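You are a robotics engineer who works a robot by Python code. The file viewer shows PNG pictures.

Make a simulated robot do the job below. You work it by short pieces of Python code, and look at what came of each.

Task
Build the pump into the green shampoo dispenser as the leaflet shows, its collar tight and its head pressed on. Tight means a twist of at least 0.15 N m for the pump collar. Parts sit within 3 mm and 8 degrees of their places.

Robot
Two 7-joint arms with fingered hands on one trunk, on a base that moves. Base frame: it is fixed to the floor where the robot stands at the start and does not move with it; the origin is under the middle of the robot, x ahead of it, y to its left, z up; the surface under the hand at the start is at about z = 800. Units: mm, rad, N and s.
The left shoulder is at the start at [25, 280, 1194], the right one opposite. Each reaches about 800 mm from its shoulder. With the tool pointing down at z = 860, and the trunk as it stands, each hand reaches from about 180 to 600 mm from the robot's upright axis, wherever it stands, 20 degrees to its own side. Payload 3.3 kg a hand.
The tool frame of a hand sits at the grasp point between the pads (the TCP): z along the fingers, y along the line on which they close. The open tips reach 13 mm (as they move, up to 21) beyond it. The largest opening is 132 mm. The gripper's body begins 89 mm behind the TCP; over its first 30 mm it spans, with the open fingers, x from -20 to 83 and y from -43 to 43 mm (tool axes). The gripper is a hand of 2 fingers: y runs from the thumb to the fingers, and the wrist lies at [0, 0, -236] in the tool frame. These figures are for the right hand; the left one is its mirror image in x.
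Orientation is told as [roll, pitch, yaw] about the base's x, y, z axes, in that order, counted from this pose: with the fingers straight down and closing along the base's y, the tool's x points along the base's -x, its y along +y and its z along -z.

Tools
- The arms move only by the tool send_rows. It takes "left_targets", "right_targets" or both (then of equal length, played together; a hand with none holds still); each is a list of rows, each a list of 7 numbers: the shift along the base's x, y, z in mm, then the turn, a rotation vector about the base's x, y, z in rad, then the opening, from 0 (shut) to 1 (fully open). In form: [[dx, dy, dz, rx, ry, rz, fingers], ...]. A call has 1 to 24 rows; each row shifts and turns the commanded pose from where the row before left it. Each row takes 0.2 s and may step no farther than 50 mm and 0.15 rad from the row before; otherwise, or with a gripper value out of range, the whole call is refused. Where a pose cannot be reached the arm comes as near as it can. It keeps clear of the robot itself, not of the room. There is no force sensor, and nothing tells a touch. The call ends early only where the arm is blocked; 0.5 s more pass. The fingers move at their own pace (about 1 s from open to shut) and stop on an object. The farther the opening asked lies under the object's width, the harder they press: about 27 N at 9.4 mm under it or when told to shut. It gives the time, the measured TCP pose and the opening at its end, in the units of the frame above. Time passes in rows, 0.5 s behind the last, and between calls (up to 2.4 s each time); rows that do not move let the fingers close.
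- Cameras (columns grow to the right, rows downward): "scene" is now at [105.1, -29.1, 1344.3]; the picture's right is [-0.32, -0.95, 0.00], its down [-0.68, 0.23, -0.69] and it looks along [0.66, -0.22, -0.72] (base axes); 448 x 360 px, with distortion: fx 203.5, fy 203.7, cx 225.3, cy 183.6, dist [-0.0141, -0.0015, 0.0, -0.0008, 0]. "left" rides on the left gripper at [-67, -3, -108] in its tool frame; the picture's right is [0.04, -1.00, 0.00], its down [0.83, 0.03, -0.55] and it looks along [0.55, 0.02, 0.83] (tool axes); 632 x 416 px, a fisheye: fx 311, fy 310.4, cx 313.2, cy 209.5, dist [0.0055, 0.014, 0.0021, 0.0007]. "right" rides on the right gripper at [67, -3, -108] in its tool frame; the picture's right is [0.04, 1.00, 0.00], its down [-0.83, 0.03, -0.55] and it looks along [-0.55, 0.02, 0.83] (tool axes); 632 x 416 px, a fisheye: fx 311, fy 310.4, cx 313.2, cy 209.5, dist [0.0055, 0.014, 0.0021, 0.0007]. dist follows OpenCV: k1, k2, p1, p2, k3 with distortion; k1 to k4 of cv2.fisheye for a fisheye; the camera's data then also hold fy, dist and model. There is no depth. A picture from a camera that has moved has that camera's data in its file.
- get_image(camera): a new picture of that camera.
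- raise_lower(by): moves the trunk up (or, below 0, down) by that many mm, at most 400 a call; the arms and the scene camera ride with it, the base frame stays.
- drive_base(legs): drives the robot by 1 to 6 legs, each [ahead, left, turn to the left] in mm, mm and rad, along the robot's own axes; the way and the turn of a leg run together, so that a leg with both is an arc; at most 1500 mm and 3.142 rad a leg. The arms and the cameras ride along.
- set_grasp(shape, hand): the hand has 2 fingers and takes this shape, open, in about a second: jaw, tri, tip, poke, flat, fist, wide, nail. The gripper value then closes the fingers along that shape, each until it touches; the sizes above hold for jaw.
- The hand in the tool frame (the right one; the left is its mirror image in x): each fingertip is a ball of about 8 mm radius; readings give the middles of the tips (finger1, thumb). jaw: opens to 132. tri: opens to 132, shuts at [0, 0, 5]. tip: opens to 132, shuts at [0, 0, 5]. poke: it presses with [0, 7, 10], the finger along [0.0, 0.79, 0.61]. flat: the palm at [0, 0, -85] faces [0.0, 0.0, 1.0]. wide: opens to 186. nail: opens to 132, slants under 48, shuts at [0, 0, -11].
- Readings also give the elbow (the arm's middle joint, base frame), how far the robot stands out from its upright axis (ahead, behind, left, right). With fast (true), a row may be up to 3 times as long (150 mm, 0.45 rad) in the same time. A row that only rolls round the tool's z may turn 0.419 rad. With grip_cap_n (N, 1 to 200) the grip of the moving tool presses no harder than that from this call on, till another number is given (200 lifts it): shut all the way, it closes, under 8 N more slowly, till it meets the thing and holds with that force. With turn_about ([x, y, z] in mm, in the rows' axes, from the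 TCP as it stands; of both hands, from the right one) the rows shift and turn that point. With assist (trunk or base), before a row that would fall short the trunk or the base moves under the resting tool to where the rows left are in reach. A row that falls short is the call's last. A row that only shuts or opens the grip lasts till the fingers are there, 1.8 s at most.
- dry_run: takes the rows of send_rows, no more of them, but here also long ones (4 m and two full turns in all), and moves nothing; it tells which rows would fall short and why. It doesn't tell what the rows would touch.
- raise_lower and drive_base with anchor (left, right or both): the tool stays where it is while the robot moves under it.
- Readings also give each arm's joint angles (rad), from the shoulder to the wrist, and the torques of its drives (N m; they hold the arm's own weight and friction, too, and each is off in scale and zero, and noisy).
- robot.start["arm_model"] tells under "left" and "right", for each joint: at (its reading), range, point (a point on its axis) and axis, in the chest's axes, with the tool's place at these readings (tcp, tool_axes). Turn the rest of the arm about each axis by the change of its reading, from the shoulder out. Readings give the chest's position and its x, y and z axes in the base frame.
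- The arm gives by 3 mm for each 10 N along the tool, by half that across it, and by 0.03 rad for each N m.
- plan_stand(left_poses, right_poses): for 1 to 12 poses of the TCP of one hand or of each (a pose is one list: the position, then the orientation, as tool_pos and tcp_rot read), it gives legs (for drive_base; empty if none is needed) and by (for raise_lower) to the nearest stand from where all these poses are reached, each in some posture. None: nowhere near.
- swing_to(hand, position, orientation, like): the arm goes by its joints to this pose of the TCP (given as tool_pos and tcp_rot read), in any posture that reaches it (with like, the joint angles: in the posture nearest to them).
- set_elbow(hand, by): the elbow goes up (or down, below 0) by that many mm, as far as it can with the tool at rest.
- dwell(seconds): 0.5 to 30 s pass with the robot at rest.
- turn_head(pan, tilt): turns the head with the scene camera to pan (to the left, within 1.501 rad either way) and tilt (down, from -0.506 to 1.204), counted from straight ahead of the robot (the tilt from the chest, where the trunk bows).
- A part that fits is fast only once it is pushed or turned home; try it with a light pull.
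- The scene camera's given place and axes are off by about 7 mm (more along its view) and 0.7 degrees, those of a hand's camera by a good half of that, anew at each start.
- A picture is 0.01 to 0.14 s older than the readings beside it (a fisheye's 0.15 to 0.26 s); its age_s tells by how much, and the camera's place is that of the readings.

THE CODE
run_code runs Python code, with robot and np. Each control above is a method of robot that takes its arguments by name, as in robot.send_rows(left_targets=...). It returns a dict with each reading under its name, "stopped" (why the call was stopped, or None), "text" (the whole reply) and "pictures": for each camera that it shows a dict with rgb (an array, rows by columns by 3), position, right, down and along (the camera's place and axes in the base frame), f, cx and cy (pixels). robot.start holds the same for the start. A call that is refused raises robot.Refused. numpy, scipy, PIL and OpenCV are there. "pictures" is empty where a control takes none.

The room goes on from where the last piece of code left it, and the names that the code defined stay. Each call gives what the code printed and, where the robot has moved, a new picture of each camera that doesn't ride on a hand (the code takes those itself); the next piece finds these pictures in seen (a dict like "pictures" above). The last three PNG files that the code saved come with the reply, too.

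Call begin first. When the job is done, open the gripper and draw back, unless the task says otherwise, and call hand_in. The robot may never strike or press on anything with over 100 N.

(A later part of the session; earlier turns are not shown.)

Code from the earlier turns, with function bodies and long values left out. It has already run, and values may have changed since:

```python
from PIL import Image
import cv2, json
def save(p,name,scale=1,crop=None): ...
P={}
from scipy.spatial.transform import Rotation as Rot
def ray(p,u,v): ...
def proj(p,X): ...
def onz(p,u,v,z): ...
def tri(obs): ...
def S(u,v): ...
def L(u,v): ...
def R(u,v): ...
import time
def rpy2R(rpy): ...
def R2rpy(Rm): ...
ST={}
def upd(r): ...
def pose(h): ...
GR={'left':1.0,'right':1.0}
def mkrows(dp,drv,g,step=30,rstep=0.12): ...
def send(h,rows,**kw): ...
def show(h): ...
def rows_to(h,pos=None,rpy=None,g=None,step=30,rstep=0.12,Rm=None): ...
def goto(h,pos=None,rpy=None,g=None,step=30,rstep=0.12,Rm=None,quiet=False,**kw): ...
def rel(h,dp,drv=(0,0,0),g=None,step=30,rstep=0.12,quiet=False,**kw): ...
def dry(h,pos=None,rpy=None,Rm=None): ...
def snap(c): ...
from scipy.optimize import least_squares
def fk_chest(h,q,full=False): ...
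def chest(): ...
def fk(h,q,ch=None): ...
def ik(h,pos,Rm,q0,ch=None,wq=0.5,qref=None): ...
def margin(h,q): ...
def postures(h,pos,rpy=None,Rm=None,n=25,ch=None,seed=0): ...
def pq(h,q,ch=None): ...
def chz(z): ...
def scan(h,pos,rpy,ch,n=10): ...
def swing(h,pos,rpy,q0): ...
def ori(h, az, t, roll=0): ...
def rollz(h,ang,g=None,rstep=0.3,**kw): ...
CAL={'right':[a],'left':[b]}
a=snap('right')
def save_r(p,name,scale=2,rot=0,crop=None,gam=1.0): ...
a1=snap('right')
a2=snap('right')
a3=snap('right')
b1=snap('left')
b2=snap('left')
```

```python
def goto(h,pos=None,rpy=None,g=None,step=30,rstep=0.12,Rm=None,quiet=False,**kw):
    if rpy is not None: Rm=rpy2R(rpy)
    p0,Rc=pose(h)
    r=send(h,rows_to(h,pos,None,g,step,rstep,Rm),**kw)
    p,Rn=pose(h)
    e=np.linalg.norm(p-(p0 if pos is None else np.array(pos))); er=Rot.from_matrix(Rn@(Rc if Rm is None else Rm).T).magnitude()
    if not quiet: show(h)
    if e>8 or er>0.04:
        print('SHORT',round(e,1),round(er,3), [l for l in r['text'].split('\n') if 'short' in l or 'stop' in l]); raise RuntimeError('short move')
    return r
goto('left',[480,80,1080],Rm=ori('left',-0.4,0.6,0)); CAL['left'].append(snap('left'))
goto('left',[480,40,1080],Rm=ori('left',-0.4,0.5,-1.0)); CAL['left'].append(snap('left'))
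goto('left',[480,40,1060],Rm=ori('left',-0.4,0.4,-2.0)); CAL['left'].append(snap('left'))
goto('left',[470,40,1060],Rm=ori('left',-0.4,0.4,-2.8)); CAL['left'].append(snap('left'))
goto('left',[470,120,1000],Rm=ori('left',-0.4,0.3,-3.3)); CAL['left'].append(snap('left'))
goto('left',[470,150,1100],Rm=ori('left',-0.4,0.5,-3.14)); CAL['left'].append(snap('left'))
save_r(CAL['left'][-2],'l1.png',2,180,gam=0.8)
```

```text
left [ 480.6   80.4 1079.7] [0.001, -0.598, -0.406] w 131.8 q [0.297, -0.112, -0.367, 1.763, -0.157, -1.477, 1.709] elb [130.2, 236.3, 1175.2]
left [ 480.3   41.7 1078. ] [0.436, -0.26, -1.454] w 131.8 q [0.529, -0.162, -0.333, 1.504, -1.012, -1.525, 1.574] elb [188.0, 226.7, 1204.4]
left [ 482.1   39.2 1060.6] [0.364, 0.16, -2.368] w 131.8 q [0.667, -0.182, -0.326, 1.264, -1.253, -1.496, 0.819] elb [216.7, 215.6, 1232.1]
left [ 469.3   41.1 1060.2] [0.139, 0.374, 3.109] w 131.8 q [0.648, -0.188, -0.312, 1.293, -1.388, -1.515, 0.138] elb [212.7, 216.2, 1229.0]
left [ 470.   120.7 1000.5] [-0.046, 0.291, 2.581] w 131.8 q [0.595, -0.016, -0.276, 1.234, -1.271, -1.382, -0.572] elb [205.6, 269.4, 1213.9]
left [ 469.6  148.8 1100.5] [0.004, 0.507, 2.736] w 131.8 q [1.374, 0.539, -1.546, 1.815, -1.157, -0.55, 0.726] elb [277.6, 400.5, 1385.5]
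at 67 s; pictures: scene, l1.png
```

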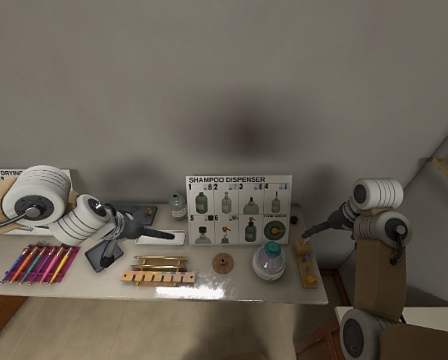

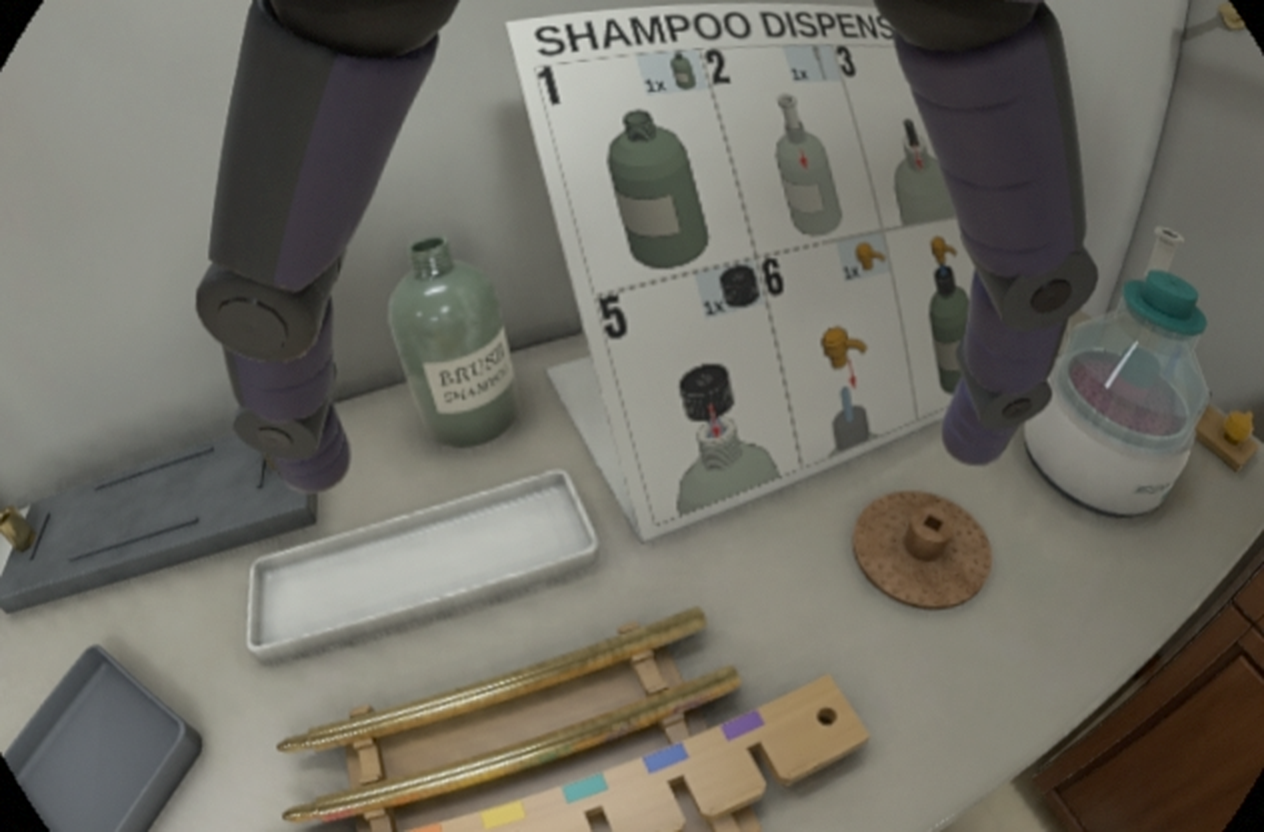

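```python
def camR(p): 
    M=np.stack([p['right'],p['down'],p['along']],1); U,_,Vt=np.linalg.svd(M); return U@Vt
def unproj(p,uv):
    uv=np.asarray(uv,float); x=(uv[...,0]-p['cx'])/p['f']; y=(uv[...,1]-p['cy'])/p['fy']; td=np.hypot(x,y)+1e-12; k=p['dist']; t=td.copy()
    for _ in range(10):
        t-=(t*(1+k[0]*t**2+k[1]*t**4+k[2]*t**6+k[3]*t**8)-td)/(1+3*k[0]*t**2+5*k[1]*t**4+7*k[2]*t**6+9*k[3]*t**8)
    return np.stack([x/td*np.sin(t),y/td*np.sin(t),np.cos(t)],-1)
def fproj(p,Xc):
    r=np.hypot(Xc[...,0],Xc[...,1])+1e-12; t=np.arctan2(r,Xc[...,2]); k=p['dist']
    s=t*(1+k[0]*t**2+k[1]*t**4+k[2]*t**6+k[3]*t**8)/r
    return np.stack([p['cx']+p['f']*Xc[...,0]*s,p['cy']+p['fy']*Xc[...,1]*s],-1)
masks={}
m=np.full((416,632),255,np.uint8)
for poly in ([(98,416),(105,240),(135,168),(180,168),(180,260),(235,416)],[(395,416),(445,270),(445,180),(485,180),(520,260),(495,416)],[(90,416),(120,380),(510,380),(540,416)]): cv2.fillPoly(m,[np.array(poly)],0)
masks['right']=m
m=np.full((416,632),255,np.uint8)
for poly in ([(100,416),(78,270),(125,178),(168,178),(155,290),(200,416)],[(400,416),(458,270),(452,165),(495,165),(540,260),(520,416)]): cv2.fillPoly(m,[np.array(poly)],0)
masks['left']=m
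yy,xx=np.mgrid[:416,:632]
for m in masks.values(): m[np.hypot(xx-313,yy-209)>325]=0
V=CAL['right']+CAL['left'][:6]+CAL['left'][9:]
sift=cv2.SIFT_create(contrastThreshold=0.015)
F=[]
for p in V:
    g=cv2.cvtColor(np.asarray(p['rgb']).astype(np.uint8),cv2.COLOR_RGB2GRAY)
    g=cv2.resize(g,None,fx=2,fy=2,interpolation=cv2.INTER_CUBIC)
    kp,de=sift.detectAndCompute(g,cv2.resize(masks[p['cam']],None,fx=2,fy=2,interpolation=cv2.INTER_NEAREST))
    uv=(np.array([k.pt for k in kp])-0.25+0.5)/2-0.5
    de=np.sqrt(de/de.sum(1,keepdims=True)); sz=np.array([k.size for k in kp])
    ok=sz<25
    F.append((uv[ok],de[ok]))
print([len(f[0]) for f in F])
def pairm(i,j,V,thr,ratio=0.8):
    di=unproj(V[i],F[i][0])@camR(V[i]).T; dj=unproj(V[j],F[j][0])@camR(V[j]).T
    D=2-2*F[i][1]@F[j][1].T
    o=np.argsort(D,1)[:,:2]; a=np.arange(len(D)); d1=D[a,o[:,0]]; d2=D[a,o[:,1]]
    ok=(d1<ratio**2*d2)&(D.argmin(0)[o[:,0]]==a)
    out=[]
    for k in np.where(ok)[0]:
        l=o[k,0]; A=np.stack([di[k],-dj[l]],1); b=V[j]['position']-V[i]['position']
        s=np.linalg.lstsq(A,b,rcond=None)[0]; gap=np.linalg.norm(A@s-b); X=V[i]['position']+s[0]*di[k]
        if s.min()>60 and s.max()<800 and gap<thr and 760<X[2]<1120: out.append((k,l))
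    return out
par={}
def find(a):
    while par.setdefault(a,a)!=a: a=par[a]
    return a
def key(i,k): return (i,round(F[i][0][k][0],2),round(F[i][0][k][1],2))
nm=0
for i in range(len(V)):
    for j in range(i+1,len(V)):
        for k,l in pairm(i,j,V,12,0.72):
            par[find(key(i,k))]=find(key(j,l)); nm+=1
T={}
for a_ in list(par): T.setdefault(find(a_),[]).append(a_)
tracks=[t for t in T.values() if len(t)>=3 and len(set(x[0] for x in t))==len(t)]
print(nm,len(T),len(tracks),sum(map(len,tracks)))
```

```text
[1092, 847, 628, 603, 811, 992, 1037, 1185, 739, 569, 842, 2385, 1902, 1368, 1706, 1833, 1579, 2055, 1648, 1578, 1845, 2065, 1343]
18370 2271 1119 6199
at 67 s; pictures: none, as the robot has not moved
```

```python
from scipy.sparse import lil_matrix
def BA(V,tracks,sp=0.4,sr=0.002,x0=None):
    nv=len(V); X0=np.array([tri([(V[i],u,v) for i,u,v in t])[0] for t in tracks])
    oi=np.array([i for t in tracks for i,u,v in t]); ot=np.array([k for k,t in enumerate(tracks) for _ in t]); uv=np.array([(u,v) for t in tracks for i,u,v in t])
    ci=np.array([0 if p['cam']=='right' else 1 for p in V]); Rn=np.array([camR(p) for p in V]); pn=np.array([p['position'] for p in V])
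    # lever from camera to the TCP, in camera axes
    lev=np.array([camR(p).T@(p['tp']-p['position']) for p in V])
    def res(x):
        he=x[:12].reshape(2,6); dv=x[12:12+6*nv].reshape(nv,6); X=x[12+6*nv:].reshape(-1,3)
        Rd=Rot.from_rotvec(dv[:,3:]*1e-3).as_matrix(); Rh=Rot.from_rotvec(he[ci,3:]*1e-3).as_matrix()
        Rc=Rn@Rd@Rh; pc=pn+np.einsum('nij,nj->ni',Rn,dv[:,:3]+lev+np.einsum('nij,nj->ni',Rd,he[ci,:3]-lev))
        Xc=np.einsum('nji,nj->ni',Rc[oi],X[ot]-pc[oi])
        e=(fproj(V[0],Xc)-uv)/0.5
        n=np.linalg.norm(e,axis=1,keepdims=True)+1e-9
        er=e/n*np.sqrt(2*np.log1p(n**2/2))
        return np.r_[er.ravel(),(dv[:,:3]/sp).ravel(),(dv[:,3:]*1e-3/sr).ravel(),(he[:,:3]/4).ravel(),(he[:,3:]/8).ravel()],n[:,0]*0.5
    x=np.r_[np.zeros(12+6*nv),X0.ravel()]
    if x0 is not None: x[:12+6*nv]=x0[:12+6*nv]
    no=len(oi); J=lil_matrix((2*no+6*nv+12,len(x)),dtype=int)
    for k in range(no):
        J[2*k:2*k+2,6*ci[oi[k]]:6*ci[oi[k]]+6]=1; J[2*k:2*k+2,12+6*oi[k]:18+6*oi[k]]=1; J[2*k:2*k+2,12+6*nv+3*ot[k]:15+6*nv+3*ot[k]]=1
    for i in range(nv):
        for a in range(3): J[2*no+3*i+a,12+6*i+a]=1; J[2*no+3*nv+3*i+a,15+6*i+a]=1
    for i in range(2):
        for a in range(3): J[2*no+6*nv+3*i+a,6*i+a]=1; J[2*no+6*nv+6+3*i+a,6*i+3+a]=1
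    s=least_squares(lambda x:res(x)[0],x,jac_sparsity=J,x_scale='jac',max_nfev=60)
    return s,res(s.x)[1],ot
t0=time.time()
s,err,ot=BA(V,tracks); print(time.time()-t0,np.percentile(err,[25,50,75,90])*10)
good=[t for k,t in enumerate(tracks) if err[ot==k].max()<1.5]
s,err,ot=BA(V,good,x0=s.x); print(len(good),np.percentile(err,[25,50,75,90])*10)
print(s.x[:12].reshape(2,6)); print(s.x[12:12+6*len(V)].reshape(-1,6))
Jd=s.jac.toarray(); C=np.linalg.inv(Jd.T@Jd); print(np.sqrt(np.diag(C))[:12].reshape(2,6))
```

```text
21.425792932510376 [ 1.5  2.7  5.  10.7]
864 [1.4 2.4 4.1 6.3]
[[ 2.1  0.2 -5.7  2.5 -6.2  2.7]
 [ 4.  -0.6  5.7 -3.1 -2.3 -1.7]]
[[ -1.4  -0.4   0.5   1.8   7.7  -6.8]
 [  1.7   0.6  -0.4  -3.3   7.4  -2.1]
 [ -0.3   0.3   0.6   3.1 -13.7  20.3]
 [  0.7  -0.4   0.4  -0.8   4.9  -3.1]
 [ -1.1  -0.6  -0.5   1.  -19.   25.5]
 [  0.1   1.4  -1.6  -1.2   3.4  -7.6]
 [  0.1  -1.1   0.5   2.    0.2  -7. ]
 [ -1.1   0.3   0.1  -3.9   3.9  -5.2]
 [  0.3   0.2  -0.1  -1.2   1.5  -2.9]
 [  0.3  -0.3  -0.2   1.9   1.6  -4.5]
 [  0.6  -0.1   0.6   0.7   1.7  -6.6]
 [  0.   -0.5   1.3   2.8  -8.2  -1. ]
 [ -0.6  -0.2  -0.3  -1.2   0.2   2.4]
 [  0.2   0.3   0.8  -2.2   0.5   0.9]
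 [  0.6  -1.   -0.3   3.1   0.5  -3.1]
 [  0.6   1.1  -0.3  -1.1   3.7  -1.3]
 [ -0.4   0.2   0.5  -2.    0.5   0.2]
 [ -0.6   0.2  -0.2   1.7   0.7  -4.4]
 [ -1.   -0.3   0.4   0.9  -1.3   1.6]
 [  1.    0.4   0.3  -1.8   1.6   2. ]
 [ -0.4   0.2  -1.1  -0.    0.3   1.5]
 [  0.7  -0.8   0.1   1.7  -0.1  -0.2]
 [ -0.1   0.6  -1.2  -2.    1.3   1.3]]
[[0.2 0.3 0.5 0.8 0.8 0.8]
 [0.2 0.3 0.5 0.7 0.7 0.8]]
at 67 s; pictures: none, as the robot has not moved
```

```python
keep=[i for i in range(len(V)) if i not in (2,4)]
idx={i:k for k,i in enumerate(keep)}
V2=[V[i] for i in keep]
tr2=[[(idx[i],u,v) for i,u,v in t if i in idx] for t in good]; tr2=[t for t in tr2 if len(t)>=3]
s2,err,ot=BA(V2,tr2,sp=0.6,sr=0.003); print(len(tr2),np.percentile(err,[25,50,75,90])*10)
print(s2.x[:12].reshape(2,6)); print(s2.x[12:12+6*len(V2)].reshape(-1,6))
Jd=s2.jac.toarray(); C=np.linalg.inv(Jd.T@Jd); print(np.sqrt(np.diag(C))[:12].reshape(2,6))
for p in V2:
    print(p['cam'],p['tR'].T@(p['position']-p['tp']),Rot.from_matrix(p['tR'].T@camR(p)).as_rotvec()*1000)
```

```text
804 [1.3 2.3 3.9 6.2]
[[ 1.4  0.1 -5.1  2.7 -1.6 -1.4]
 [ 4.1 -0.7  5.8 -3.2 -2.8 -0.4]]
[[-1.4 -0.2  0.5  1.2  2.7 -1.9]
 [ 2.   1.  -0.4 -3.1  1.3  2.8]
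 [ 0.2 -0.4  0.5  0.9  0.4  2.5]
 [-0.1  1.1 -1.9 -0.6 -0.2 -2. ]
 [-0.2 -1.5 -0.   1.3 -3.4 -1.4]
 [-1.6  0.1  0.2 -3.7  1.9  0. ]
 [ 0.2  0.2  0.1 -0.4 -1.   1.7]
 [ 0.4  0.  -0.1  3.1 -1.  -0.6]
 [ 0.4 -0.3  1.   1.6 -0.9 -1.5]
 [ 0.1 -0.6  1.4  3.6 -8.4 -1.3]
 [-0.5 -0.3 -0.4 -1.3 -0.1  2.5]
 [ 0.3  0.2  0.9 -2.3  0.4  1. ]
 [ 0.5 -1.1 -0.3  2.6  0.1 -3.2]
 [ 0.7  1.2 -0.2 -0.5  3.  -1.7]
 [-0.6  0.2  0.5 -1.4  0.7  0.2]
 [-0.7  0.2 -0.3  1.6  0.2 -4.8]
 [-1.2 -0.3  0.4  0.1 -0.9  1.9]
 [ 1.   0.5  0.3 -2.4  1.5  2.1]
 [-0.4  0.3 -1.1  0.   0.8  1.7]
 [ 0.9 -0.9  0.2  1.5  0.2 -0.1]
 [-0.1  0.7 -1.3 -2.1  1.7  1.6]]
[[0.3 0.4 0.8 1.2 1.2 1.2]
 [0.2 0.4 0.8 0.9 0.9 1.1]]
right [  66.1   -3.2 -109.5] [-465.1 -448.4 1483. ]
right [  67.6   -3.4 -109.6] [-466.9 -446.4 1479.4]
right [  67.9   -3.1 -107.8] [-463.1 -450.8 1482.4]
right [  65.8   -2.9 -107.9] [-465.8 -447.8 1483.8]
right [  67.4   -2.6 -109.8] [-468.6 -446.8 1481.1]
right [  68.7   -2.  -107.8] [-468.3 -447.9 1481.9]
right [  67.6   -4.8 -108.7] [-465.6 -448.4 1479.1]
right [  67.    -2.9 -108. ] [-465.7 -446.8 1483.2]
right [  67.1   -3.4 -110.4] [-468.9 -448.1 1482.7]
left [ -67.1   -3.5 -110.1] [ -468.4   449.2 -1483.4]
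left [ -65.4   -3.6 -109.2] [ -467.    445.7 -1485. ]
left [ -66.7   -3.1 -109.4] [ -464.8   447.8 -1480.6]
left [ -66.    -2.9 -109.7] [ -466.    444.7 -1483.1]
left [ -67.9   -3.6 -107.8] [ -466.6   445.6 -1482.8]
left [ -67.1   -2.5 -109.5] [ -465.8   447.6 -1483.5]
left [ -66.6   -2.2 -108. ] [ -467.6   447.1 -1482.4]
left [ -67.5   -3.8 -109.3] [ -465.    448.4 -1482.8]
left [ -68.9   -2.9 -109.2] [ -465.1   444.  -1481.8]
left [ -67.3   -2.2 -107.1] [ -466.2   447.4 -1484.4]
left [ -67.5   -1.8 -109.4] [ -465.    449.4 -1478.6]
left [ -67.8   -2.9 -108. ] [ -461.9   446.9 -1484. ]
at 67 s; pictures: none, as the robot has not moved
```

```python
HE={'right':s2.x[:6].copy(),'left':s2.x[6:12].copy()}
NOM={}
for h in('right','left'):
    ps=[p for p in V2 if p['cam']==h]
    NOM[h]=(np.array([67. if h=='right' else -67.,-3,-108.3]),Rot.from_matrix([p['tR'].T@camR(p) for p in ps]).mean().as_matrix())
def withpose(p,pos,Rc):
    q=dict(p); q['position']=pos; q['right'],q['down'],q['along']=Rc.T; return q
def corr(p):
    h=p['cam']; Rn=camR(p)
    return withpose(p,p['position']+Rn@HE[h][:3],Rn@Rot.from_rotvec(HE[h][3:]*1e-3).as_matrix())
def toolcam(p):
    h=p['cam']; return corr(withpose(p,NOM[h][0],NOM[h][1]))
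def camtool(p):
    # tool pose implied by a corrected picture
    t=toolcam(p); Rt=camR(p)@camR(t).T; return p['position']-Rt@t['position'],Rt
from PIL import ImageDraw
def view(p,name,crop=None,scale=4,pts=(),curves=(),gam=0.8,grid=0):
    im=np.asarray(p['rgb']).astype(float)/255; im=Image.fromarray((im**gam*255).astype(np.uint8))
    if crop is None: crop=(0,0,im.width,im.height)
    crop=tuple(int(c) for c in crop)
    im=im.crop(crop); im=im.resize((int(im.width*scale),int(im.height*scale)),Image.BICUBIC); d=ImageDraw.Draw(im)
    f=lambda uv:((uv[0]-crop[0]+.5)*scale-.5,(uv[1]-crop[1]+.5)*scale-.5)
    if grid:
        for u in range((crop[0]//grid+1)*grid,crop[2],grid): x,_=f((u,0)); d.line([(x,0),(x,8)],fill='yellow'); d.text((x+2,8),str(u),fill='yellow')
        for v in range((crop[1]//grid+1)*grid,crop[3],grid): _,y=f((0,v)); d.line([(0,y),(8,y)],fill='yellow'); d.text((10,y-5),str(v),fill='yellow')
    for X in pts:
        x,y=f(proj(p,X)); d.line([(x-5,y),(x+5,y)],fill='red'); d.line([(x,y-5),(x,y+5)],fill='red')
    for c in curves:
        col='red'
        if isinstance(c,tuple): c,col=c
        for uv in proj(p,c): x,y=f(uv); d.rectangle([x-.5,y-.5,x+.5,y+.5],fill=col)
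    if name: im.save(name)
    return im
def circ(c,r,n=(0,0,1),k=60):
    n=np.array(n,float); n/=np.linalg.norm(n); a=np.cross(n,[1,0.01,0]); a/=np.linalg.norm(a); b=np.cross(n,a); t=np.linspace(0,2*np.pi,k,endpoint=False)
    return np.array(c,float)+r*(np.outer(np.cos(t),a)+np.outer(np.sin(t),b))
def ball(p,c,r): return circ(c,r,np.array(c)-p['position'])
def tile(ims,name,cols=2):
    w=max(i.width for i in ims); h=max(i.height for i in ims); rows=(len(ims)+cols-1)//cols
    o=Image.new('RGB',(w*min(cols,len(ims)),h*rows))
    for k,i in enumerate(ims): o.paste(i,(w*(k%cols),h*(k//cols)))
    o.save(name)
ims=[]
for p in (CAL['right'][1],CAL['left'][0]):
    t=toolcam(p); n=withpose(p,*NOM[p['cam']])
    for tip in p['tips']:
        u,v=proj(t,tip); ims.append(view(t,None,(u-35,v-35,u+35,v+35),8,curves=[ball(t,tip,8)])); print(proj(t,tip),proj(n,tip))
tile(ims,'t.png')
```

```text
[465.4 200.8] [472.4 199.9]
[153.1 189.6] [149.9 188.6]
[143.1 199.8] [155.6 199.4]
[476.1 189.8] [476.6 189.9]
at 67 s; pictures: t.png
```

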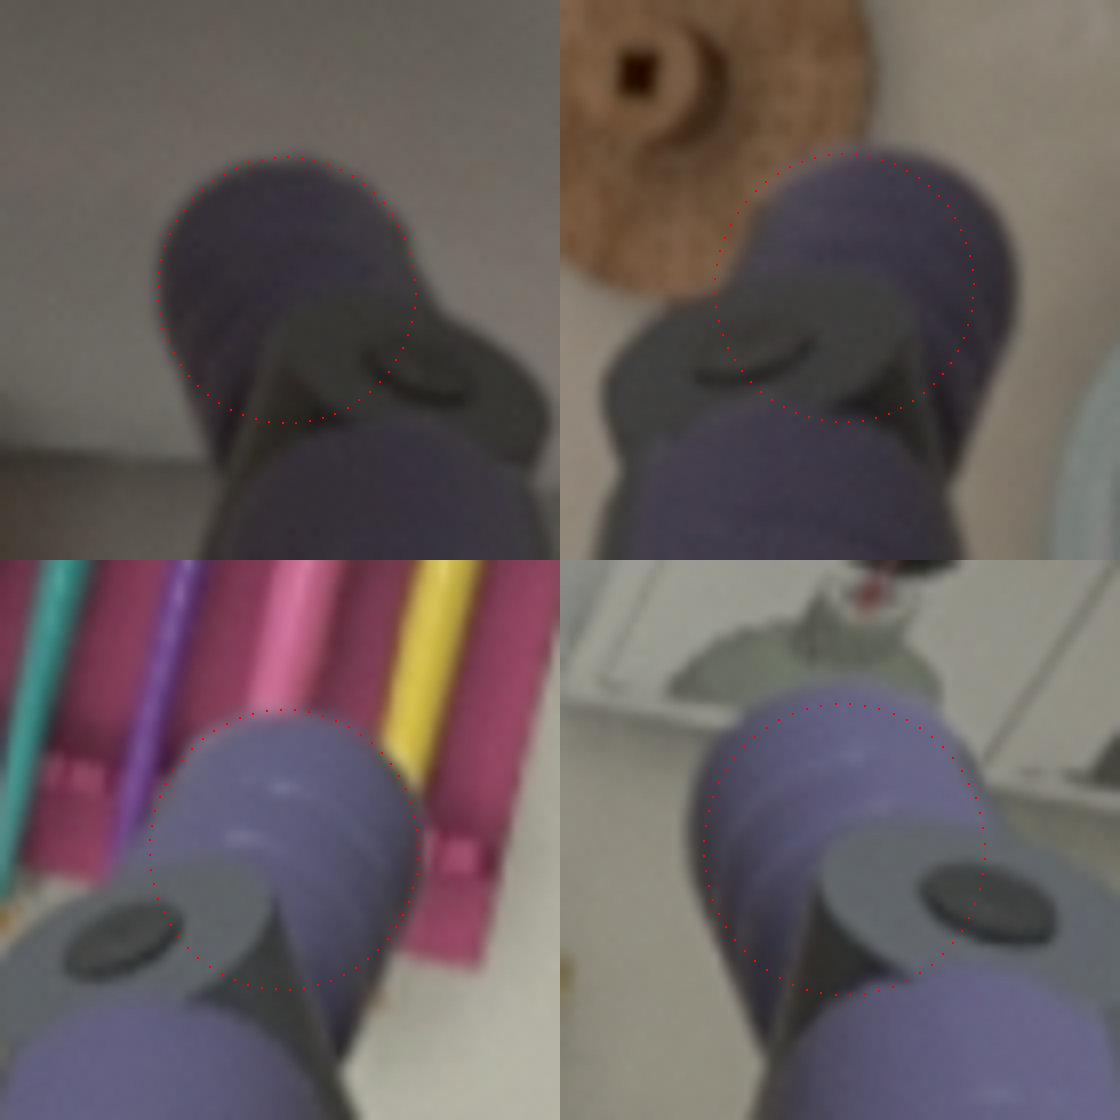

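```python
nv=len(V2); dv=s2.x[12:12+6*nv].reshape(nv,6); XM=s2.x[12+6*nv:].reshape(-1,3)
VR=[]
for p,d in zip(V2,dv):
    Rn=camR(p); lev=Rn.T@(p['tp']-p['position']); Rd=Rot.from_rotvec(d[3:]*1e-3).as_matrix(); he=HE[p['cam']]
    VR.append(withpose(p,p['position']+Rn@(d[:3]+lev+Rd@(he[:3]-lev)),Rn@Rd@Rot.from_rotvec(he[3:]*1e-3).as_matrix()))
MX=[];MD=[]
for k,t in enumerate(tr2):
    if err[ot==k].max()>1.0: continue
    for i,u,v in t:
        f=F[keep[i]]
        for j in np.where(np.hypot(f[0][:,0]-u,f[0][:,1]-v)<0.02)[0]: MX.append(XM[k]); MD.append(f[1][j])
MX=np.array(MX);MD=np.array(MD); print(len(MX))
MOK=np.ones(len(MX),bool)
def feats(p):
    g=cv2.cvtColor(np.asarray(p['rgb']).astype(np.uint8),cv2.COLOR_RGB2GRAY); g=cv2.resize(g,None,fx=2,fy=2,interpolation=cv2.INTER_CUBIC)
    kp,de=sift.detectAndCompute(g,None); uv=(np.array([k.pt for k in kp])+0.25)/2-0.5
    return uv,np.sqrt(de/de.sum(1,keepdims=True))
def localize(p,rad=6,sp=0.7,sr=0.003,verbose=True):
    uv,de=feats(p); pu=proj(p,MX); D=2-2*de@MD.T
    near=(np.hypot(uv[:,None,0]-pu[None,:,0],uv[:,None,1]-pu[None,:,1])<rad)&MOK[None]
    D=np.where(near,D,9); j=D.argmin(1); ok=D.min(1)<0.13
    uv=uv[ok]; X=MX[j[ok]]; Rn=camR(p); lev=np.array([0,0,130.])
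    if len(uv)<8:
        if verbose: print('loc: few',len(uv))
        return p
    def mk(x):
        Rd=Rot.from_rotvec(x[3:]*1e-3).as_matrix(); return p['position']+Rn@(x[:3]+lev-Rd@lev),Rn@Rd
    def f(x,raw=False):
        pc,Rc=mk(x); e=(fproj(p,(X-pc)@Rc)-uv)/0.5; n=np.linalg.norm(e,axis=1,keepdims=True)+1e-9
        if raw: return n[:,0]*.5
        return np.r_[(e/n*np.sqrt(2*np.log1p(n**2/2))).ravel(),x[:3]/sp,x[3:]*1e-3/sr]
    s=least_squares(f,np.zeros(6)); e=f(s.x,True)
    if verbose: print('loc',p['cam'],len(uv),'inl',(e<1).sum(),'med',round(float(np.median(e)),2),s.x)
    return withpose(p,*mk(s.x))
def look(h,loc=True,wait=0.6,**kw):
    upd(robot.dwell(seconds=wait)); p=corr(snap(h))
    return localize(p,**kw) if loc else p
byid={p['id']:p for p in VR}
A2=byid[a2['id']];A3=byid[a3['id']];A1=byid[a1['id']];A0=byid[a['id']]
i1=view(A3,None,(270,120,370,400),4,grid=20); i2=view(A2,None,(270,55,370,335),4,grid=20); i3=view(VR[0],None,(260,140,360,335),5,grid=20)
tile([i1,i2,i3],'t.png',3)
```

```text
4769
at 67 s; pictures: t.png
```

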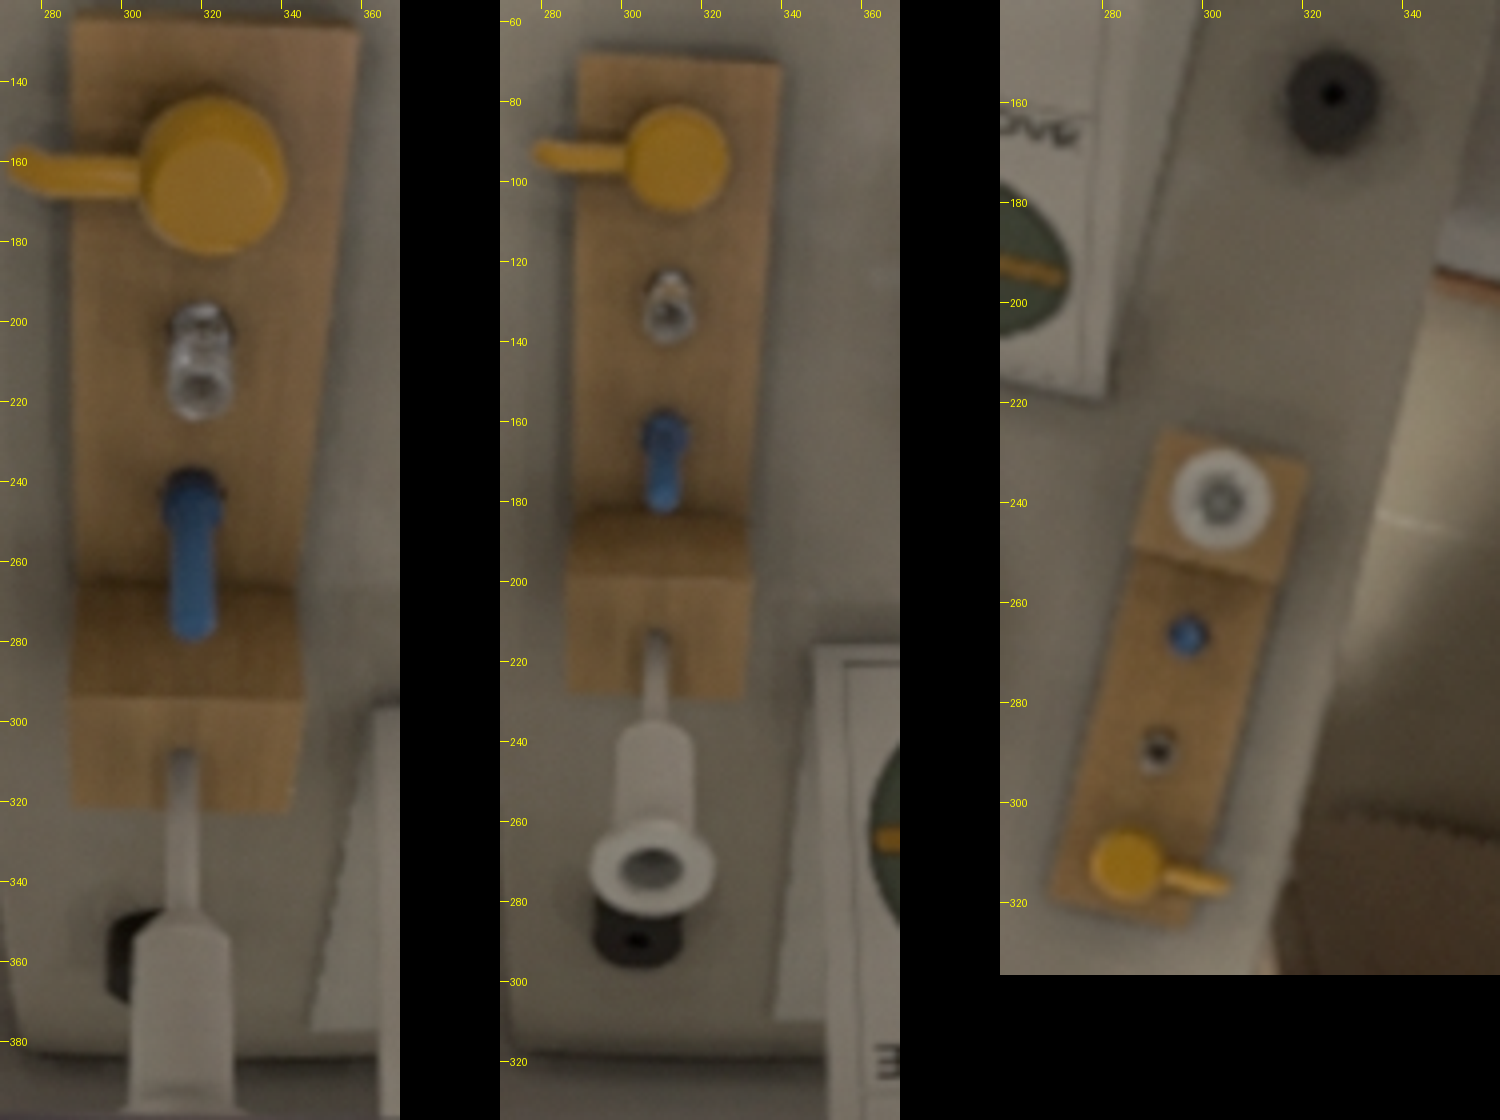

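```python
def px(p,crop,scale,x,y,ox=0,oy=0): return (p,(x-ox+.5)/scale-.5+crop[0],(y-oy+.5)/scale-.5+crop[1])
f3=lambda x,y:px(A3,(270,120),4,x,y); f2=lambda x,y:px(A2,(270,55),4,x,y,500); f0=lambda x,y:px(VR[0],(260,140),5,x,y,1000)
def g25(p,x,y,rot=True):
    u=(x+.5)/2.5-.5; v=(y+.5)/2.5-.5
    return (p,631-u,415-v) if rot else (p,u,v)
print('head top',tri([f3(214,196),f2(678,163),f0(1126,866)]))
print('spring top',tri([f3(200,392),f2(668,316),f0(1157,753)]))
print('piston top',tri([f3(193,625),f2(664,497),f0(1186,638)]))
print('body top',tri([f2(652,868),f0(1221,499),g25(A0,1131,881),g25(A1,1506,907)]))
print('tube hole',tri([f3(183,760),f2(656,639),g25(A0,1050,985),g25(A1,1385,1017)]))
print('collar top',tri([f2(638,941),f0(1333,94),g25(A0,1023,720)]))
print('rack corner',tri([f3(359,33),f2(782,67),f0(1050,900)]),tri([f3(73,22),f2(581,57),f0(1187,928)]))
print('block corner',tri([f3(304,700),f2(753,579),f0(1133,545)]),tri([f3(291,812),f2(744,698),f0(1163,428)]))
B1=byid[b1['id']];B2=byid[b2['id']];B3=byid[CAL['left'][-2]['id']]
print('mouth',tri([g25(B1,802,243,False),g25(B2,732,301,False),(B3,631-(427.5/2-.5),415-(247.5/2-.5))]))
print('table corner',tri([g25(A3,958,890),g25(A2,922,977),(VR[0],617/2,699/2)]))
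print('table back corner',tri([g25(A3,890,85),g25(A2,897,248),g25(A0,1087,624),(VR[0],722/2,246/2)]))
print('leaf BR',tri([g25(A3,671,298),g25(A2,708,498),g25(A0,908,951),g25(A1,1237,1017)]))
print('leaf TR',tri([g25(A0,989,197),g25(A1,1340,337),(VR[0],593/2,124/2)]))
print('leaf TL',tri([g25(A0,128,230),g25(B1,981,58,False),g25(B2,936,13,False)]))
print('leaf BL',tri([g25(A2,110,495),g25(B1,946,618,False),g25(B2,922,783,False)]))
print('leaf foot back L',tri([g25(B1,903,335,False),g25(B2,873,437,False),(B3,631-(547.5/2-.5),415-(368.5/2-.5))]))
print('teal top',tri([g25(A3,196,152),g25(A0,531,1029),(VR[0],377/2,519/2)]))
print('disc top',tri([g25(A3,69,437),g25(A0,238,966),g25(A2,193,601)]))
```

```text
head top (array([ 345.2, -368.4,  829.3]), [0.3, 0.4, 0.1])
spring top (array([ 384.4, -377.6,  827. ]), [0.3, 0.5, 0.2])
piston top (array([ 425.4, -386. ,  845. ]), [0.2, 0.6, 0.5])
body top (array([ 469.3, -395.9,  930.4]), [0.4, 0.6, 0.3, 0.2])
tube hole (array([ 469.1, -396. ,  843.7]), [0.8, 0.8, 0.4, 1.2])
collar top (array([ 616.9, -430.1,  818. ]), [0.4, 0.4, 0.0])
rack corner (array([ 327.8, -340.4,  811.8]), [0.4, 1.2, 0.9]) (array([ 318.5, -388.5,  806.7]), [0.4, 0.8, 1.0])
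block corner (array([ 455.1, -367.6,  841.9]), [0.2, 0.7, 0.5]) (array([ 493.9, -375.4,  842.1]), [0.4, 0.6, 1.0])
mouth (array([758.9,  93.9, 935. ]), [0.5, 0.6, 0.2])
table corner (array([ 268.2, -409.1,  790.1]), [1.7, 1.6, 2.8])
table back corner (array([ 696.9, -499. ,  800.9]), [1.1, 2.0, 2.1, 2.2])
leaf BR (array([ 504.8, -352.9,  805.1]), [0.6, 0.8, 0.9, 0.9])
leaf TR (array([ 653.1, -380.5, 1064. ]), [0.4, 0.2, 0.4])
leaf TL (array([ 729.1,   32.3, 1063.9]), [0.1, 0.2, 0.2])
leaf BL (array([581.5,  56.8, 806.7]), [0.2, 0.6, 0.5])
leaf foot back L (array([769.1,  24. , 802.6]), [0.2, 0.9, 0.9])
teal top (array([ 434.6, -239.2,  943. ]), [0.4, 1.2, 1.1])
disc top (array([478.7, -65.8, 821.3]), [0.6, 0.3, 0.4])
at 67 s; pictures: none, as the robot has not moved
```

```python
ims=[]
for shape in ('jaw','tip','nail'):
    upd(robot.set_grasp(shape=shape,hand='right')); GR['right']=1
    for g in (0.25,0.1):
        rel('right',[0,0,0],g=g,quiet=True); p=look('right',loc=False)
        print(shape,g,ST['right_gripper_width'],ST['right_fingertips'])
        ims.append(view(p,None,(170,150,460,416),2,gam=0.6))
tile([ims[i] for i in (0,2,4,1,3,5)],'t.png',3)
upd(robot.set_grasp(shape='jaw',hand='right')); GR['right']=1
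```

```text
jaw 0.25 31.3 [[-0.1, 23.7, 5.0], [0.3, -24.9, 4.6]]
jaw 0.1 11.6 [[0.5, 14.5, 5.1], [-0.1, -14.8, 4.6]]
tip 0.25 32.8 [[-0.5, 24.0, 4.9], [0.1, -25.5, 5.0]]
tip 0.1 14.6 [[-0.6, 14.0, 5.2], [0.4, -15.8, 4.2]]
nail 0.25 33.9 [[-0.4, 24.0, -11.4], [0.2, -25.7, -11.0]]
nail 0.1 13.4 [[-0.7, 14.5, -11.3], [0.4, -14.9, -11.2]]
at 85 s; pictures: scene, t.png
```

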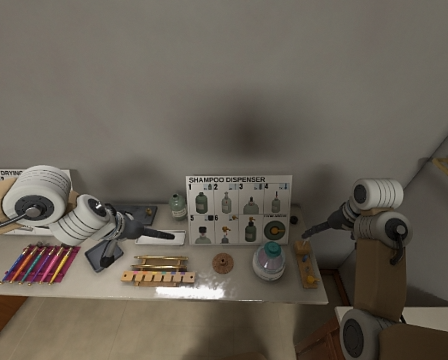

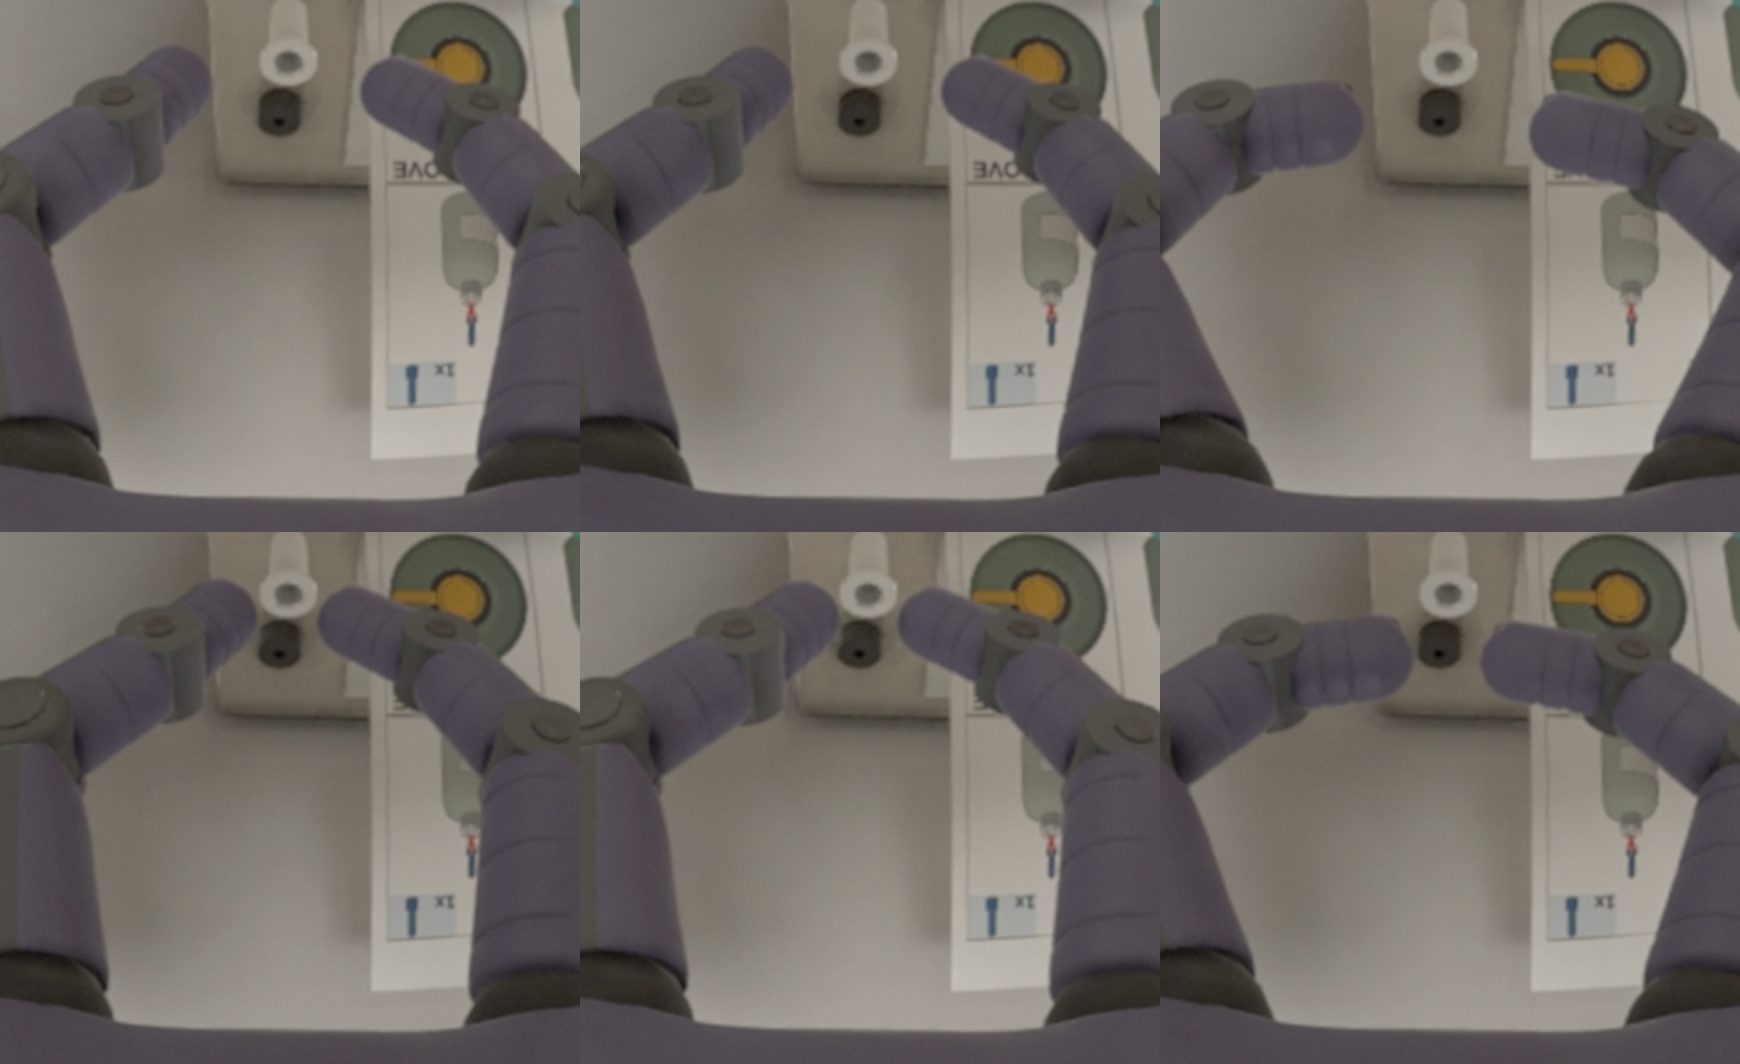

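```python
TA=-0.205; TO=np.array([268.,-409,0]); TU=np.array([np.cos(TA),np.sin(TA),0]); TV=np.array([-np.sin(TA),np.cos(TA),0])
def uv2w(u,v,z=800): return TO+u*TU+v*TV+np.array([0,0,z])
def w2uv(X): d=np.array(X)-TO; return np.array([d@TU,d@TV,d[2]])
def ortho(p,z,u0,u1,v0,v1,s=2):
    us,vs=np.meshgrid(np.arange(u1,u0,-1/s),np.arange(v1,v0,-1/s),indexing='ij')
    X=TO+us[...,None]*TU+vs[...,None]*TV+np.array([0,0,z]); m=proj(p,X).astype(np.float32)
    im=cv2.remap(np.asarray(p['rgb']).astype(np.uint8),m[...,0],m[...,1],cv2.INTER_CUBIC)
    im=Image.fromarray(((im/255.)**0.8*255).astype(np.uint8)); d=ImageDraw.Draw(im)
    for u in range(-(-u0//50)*50,u1,50): d.line([(0,(u1-u)*s),(im.width,(u1-u)*s)],fill=(255,255,0),width=1); d.text((2,(u1-u)*s),str(u),fill='red')
    for v in range(-(-v0//50)*50,v1,50): d.line([((v1-v)*s,0),((v1-v)*s,im.height)],fill=(255,255,0),width=1); d.text(((v1-v)*s+2,2),str(v),fill='red')
    return im
print([(p['cam'],p['position']) for p in VR])
tile([ortho(VR[14],800,-40,260,-20,800),ortho(VR[1],800,-40,260,-20,800)],'t.png',1)
LB=byid[CAL['left'][0]['id']]
print('rail hole R',w2uv(tri([g25(B1,1017,862,False),(B3,631-(827.5/2-.5),415-(716.5/2-.5)),(LB,899/2,505/2)])[0]))
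```

```text
[('right', array([ 459.7, -397.1, 1351.3])), ('right', array([ 470.8, -276.9, 1292.6])), ('right', array([ 381.6, -244.2, 1230. ])), ('right', array([ 385.6, -291.2, 1123.4])), ('right', array([ 408.2, -140.9, 1132.5])), ('right', array([ 307.8, -270.8, 1146.4])), ('right', array([ 280.1, -357.6, 1122.4])), ('right', array([ 257.5, -358.3, 1012.1])), ('right', array([ 289.6, -361.4, 1154.3])), ('left', array([ 462. ,  271.4, 1319.5])), ('left', array([ 518.9,  151.2, 1242.8])), ('left', array([ 534.5,  118. , 1153.4])), ('left', array([ 459.4,  107.2, 1177.1])), ('left', array([ 477.4,  108.4, 1172.9])), ('left', array([ 466.8,  131.4, 1169.7])), ('left', array([ 473.4,   77.4, 1200.9])), ('left', array([ 435.4,   -3.1, 1182.7])), ('left', array([ 394.1,   14.9, 1143.2])), ('left', array([ 372.5,   64.2, 1130.7])), ('left', array([ 392.9,  171.3, 1081.3])), ('left', array([ 373.4,  197.7, 1159.7]))]
rail hole R [ 70.9 492.9 822.7]
at 85 s; pictures: t.png
```

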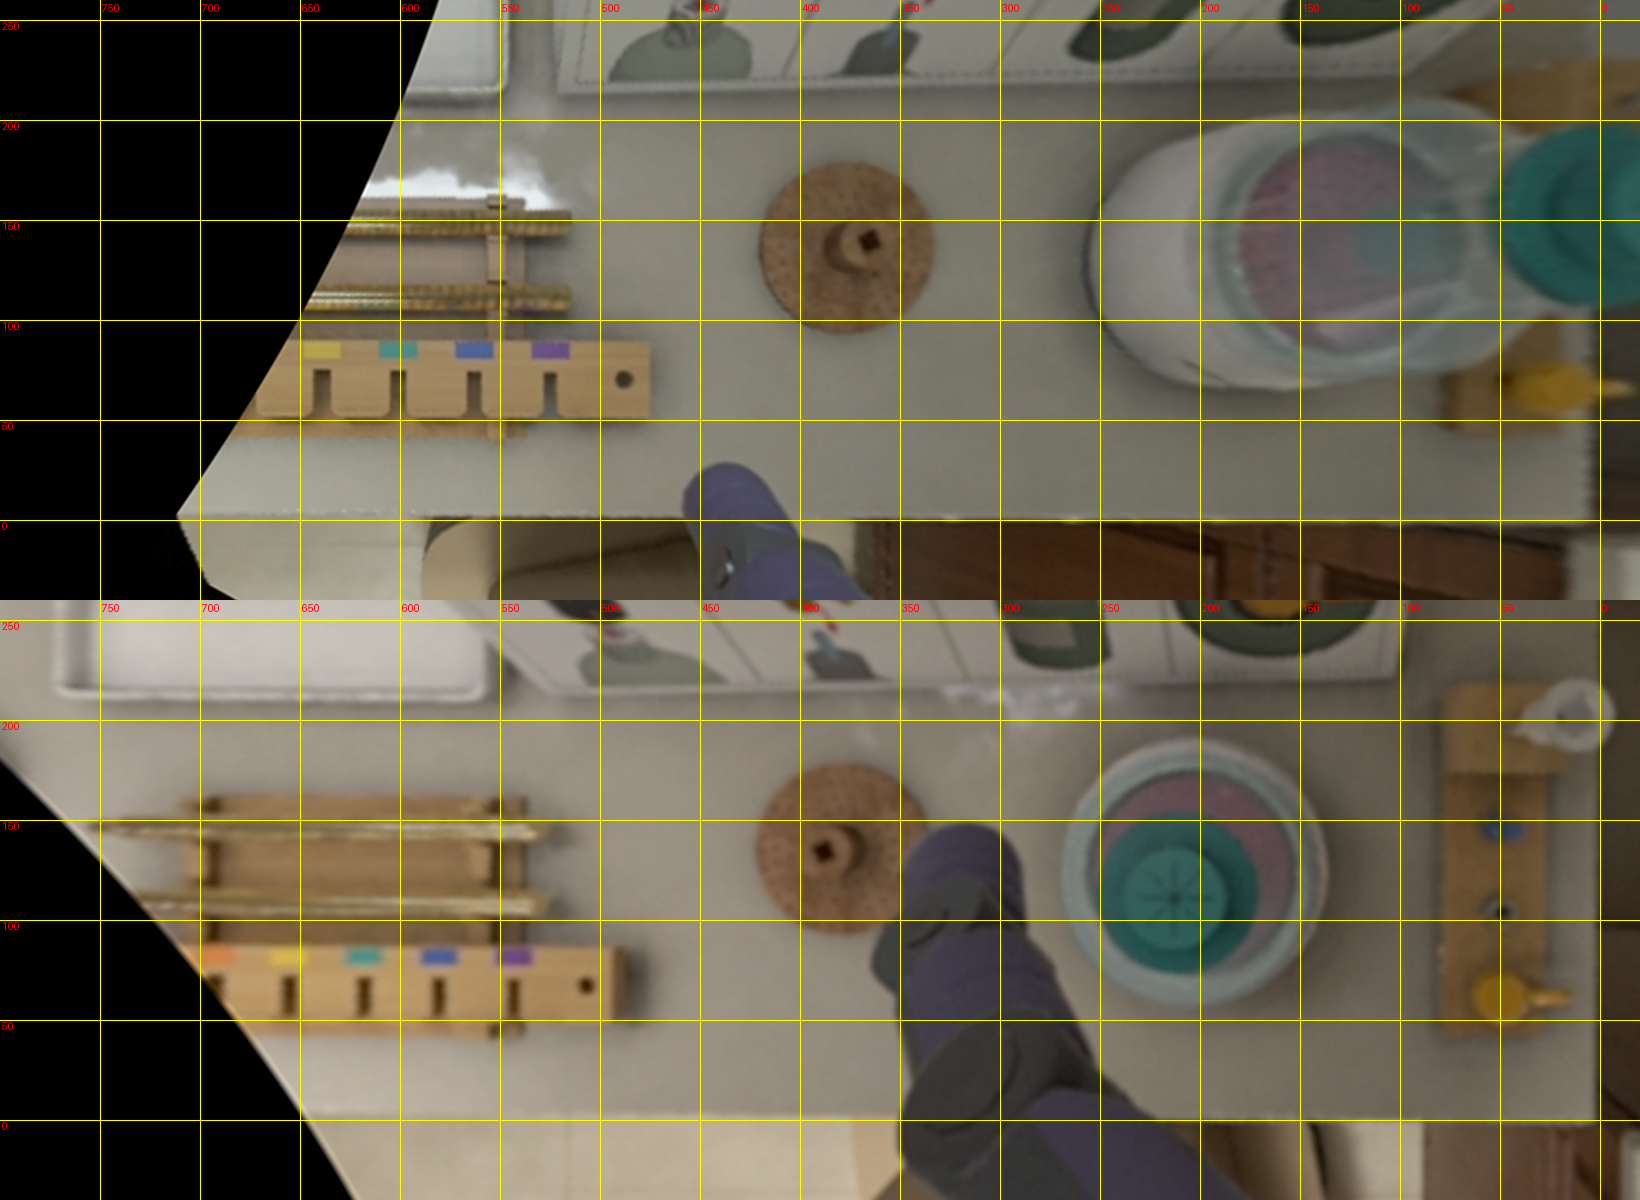

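```python
PL=dict(P['left']); PL['cam']='left'; PL=corr(PL)
def sym(p,a,b,y0=2.8):
    o,d1=ray(p,*a); _,d2=ray(p,*b)
    A=np.array([[d1[0],-d2[0]],[d1[2],-d2[2]],[d1[1],d2[1]]]); s=np.linalg.lstsq(A,[0,0,2*(y0-o[1])],rcond=None)[0]
    return o+s[0]*d1,o+s[1]*d2
print(sym(PL,(578/2,288/2),(812/2,282/2))); print(sym(PL,(600/2,364/2),(812/2,358/2))); print(sym(PL,(632/2,470/2),(812/2,464/2)))
print('base',onz(LB,800/2,582/2,250),onz(LB,660/2,680/2,250),onz(LB,800/2,582/2,150))
def P6(pos,Rm): return [*map(float,pos),*map(float,R2rpy(Rm))]
r=robot.plan_stand(left_poses=[P6([759,94,885],ori('left',TA,1.2,0)),P6([396,-98,885],ori('left',-0.8,1.2,0))]); print(r['text'])
r=robot.plan_stand(right_poses=[P6([617,-430,815],ori('right',TA,0,np.pi)),P6([396,-98,1000],ori('right',TA,0,np.pi))]); print(r['text'])
r=robot.plan_stand(right_poses=[P6([345,-368,825],ori('right',TA,0,np.pi)),P6([469,-396,1000],ori('right',TA,0,np.pi)),P6([396,-98,1090],ori('right',TA,0,np.pi))],left_poses=[P6([396,-98,885],ori('left',-0.8,1.5,0))]); print(r['text'])
```

```text
(array([179.3, 151.2, 516.5]), array([ 180. , -145.6,  516.2]))
(array([139.4, 120.9, 644.9]), array([ 139.3, -115.3,  644.9]))
(array([107.2,  87.7, 792. ]), array([106.3, -82.1, 792.7]))
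base [283.9   6.  250. ] [118.4 255.6 250. ] [267.2 -18.8 150. ]
legs: [[75.0, 0.0, 0.0]]
by: -400.0
legs: [[150.0, -75.0, 0.0]]
by: -300.0
legs: []
by: -200.0
at 85 s; pictures: scene
```

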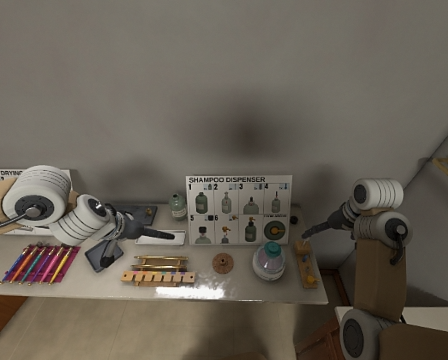

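```python
def sil(p,c,prof,axis=(0,0,1)):
    # silhouette points of a body of revolution: prof=[(z,r)]
    out=[]; ax=np.array(axis,float); ax/=np.linalg.norm(ax)
    for (z0,r0),(z1,r1) in zip(prof[:-1],prof[1:]):
        for s in np.linspace(0,1,max(2,int(abs(z1-z0)/1.5))):
            z=z0+(z1-z0)*s; r=r0+(r1-r0)*s; C=np.array(c,float)+ax*z
            d=C-p['position']; d-=ax*(d@ax); D=np.linalg.norm(d); d/=D; n=np.cross(ax,d); a=np.arcsin(min(1,r/D))
            for sg in(1,-1): out.append(C+r*(sg*n*np.cos(a)-d*np.sin(a)))
    return np.array(out)
BC=np.array([758.9,93.9,0])
ims=[]
for p in (B2,B3):
    u,v=proj(p,BC+[0,0,870])
    ims.append(view(p,None,(u-55,v-75,u+55,v+75),7,curves=[circ(BC+[0,0,935],12),circ(BC+[0,0,935],10),circ(BC+[0,0,803],34),(circ(BC+[0,0,895],34),'yellow'),(circ(BC+[0,0,917],12),'cyan'),sil(p,BC,[(803,34),(895,34)])]))
tile(ims,'t.png')
```

```text
at 85 s; pictures: t.png
```

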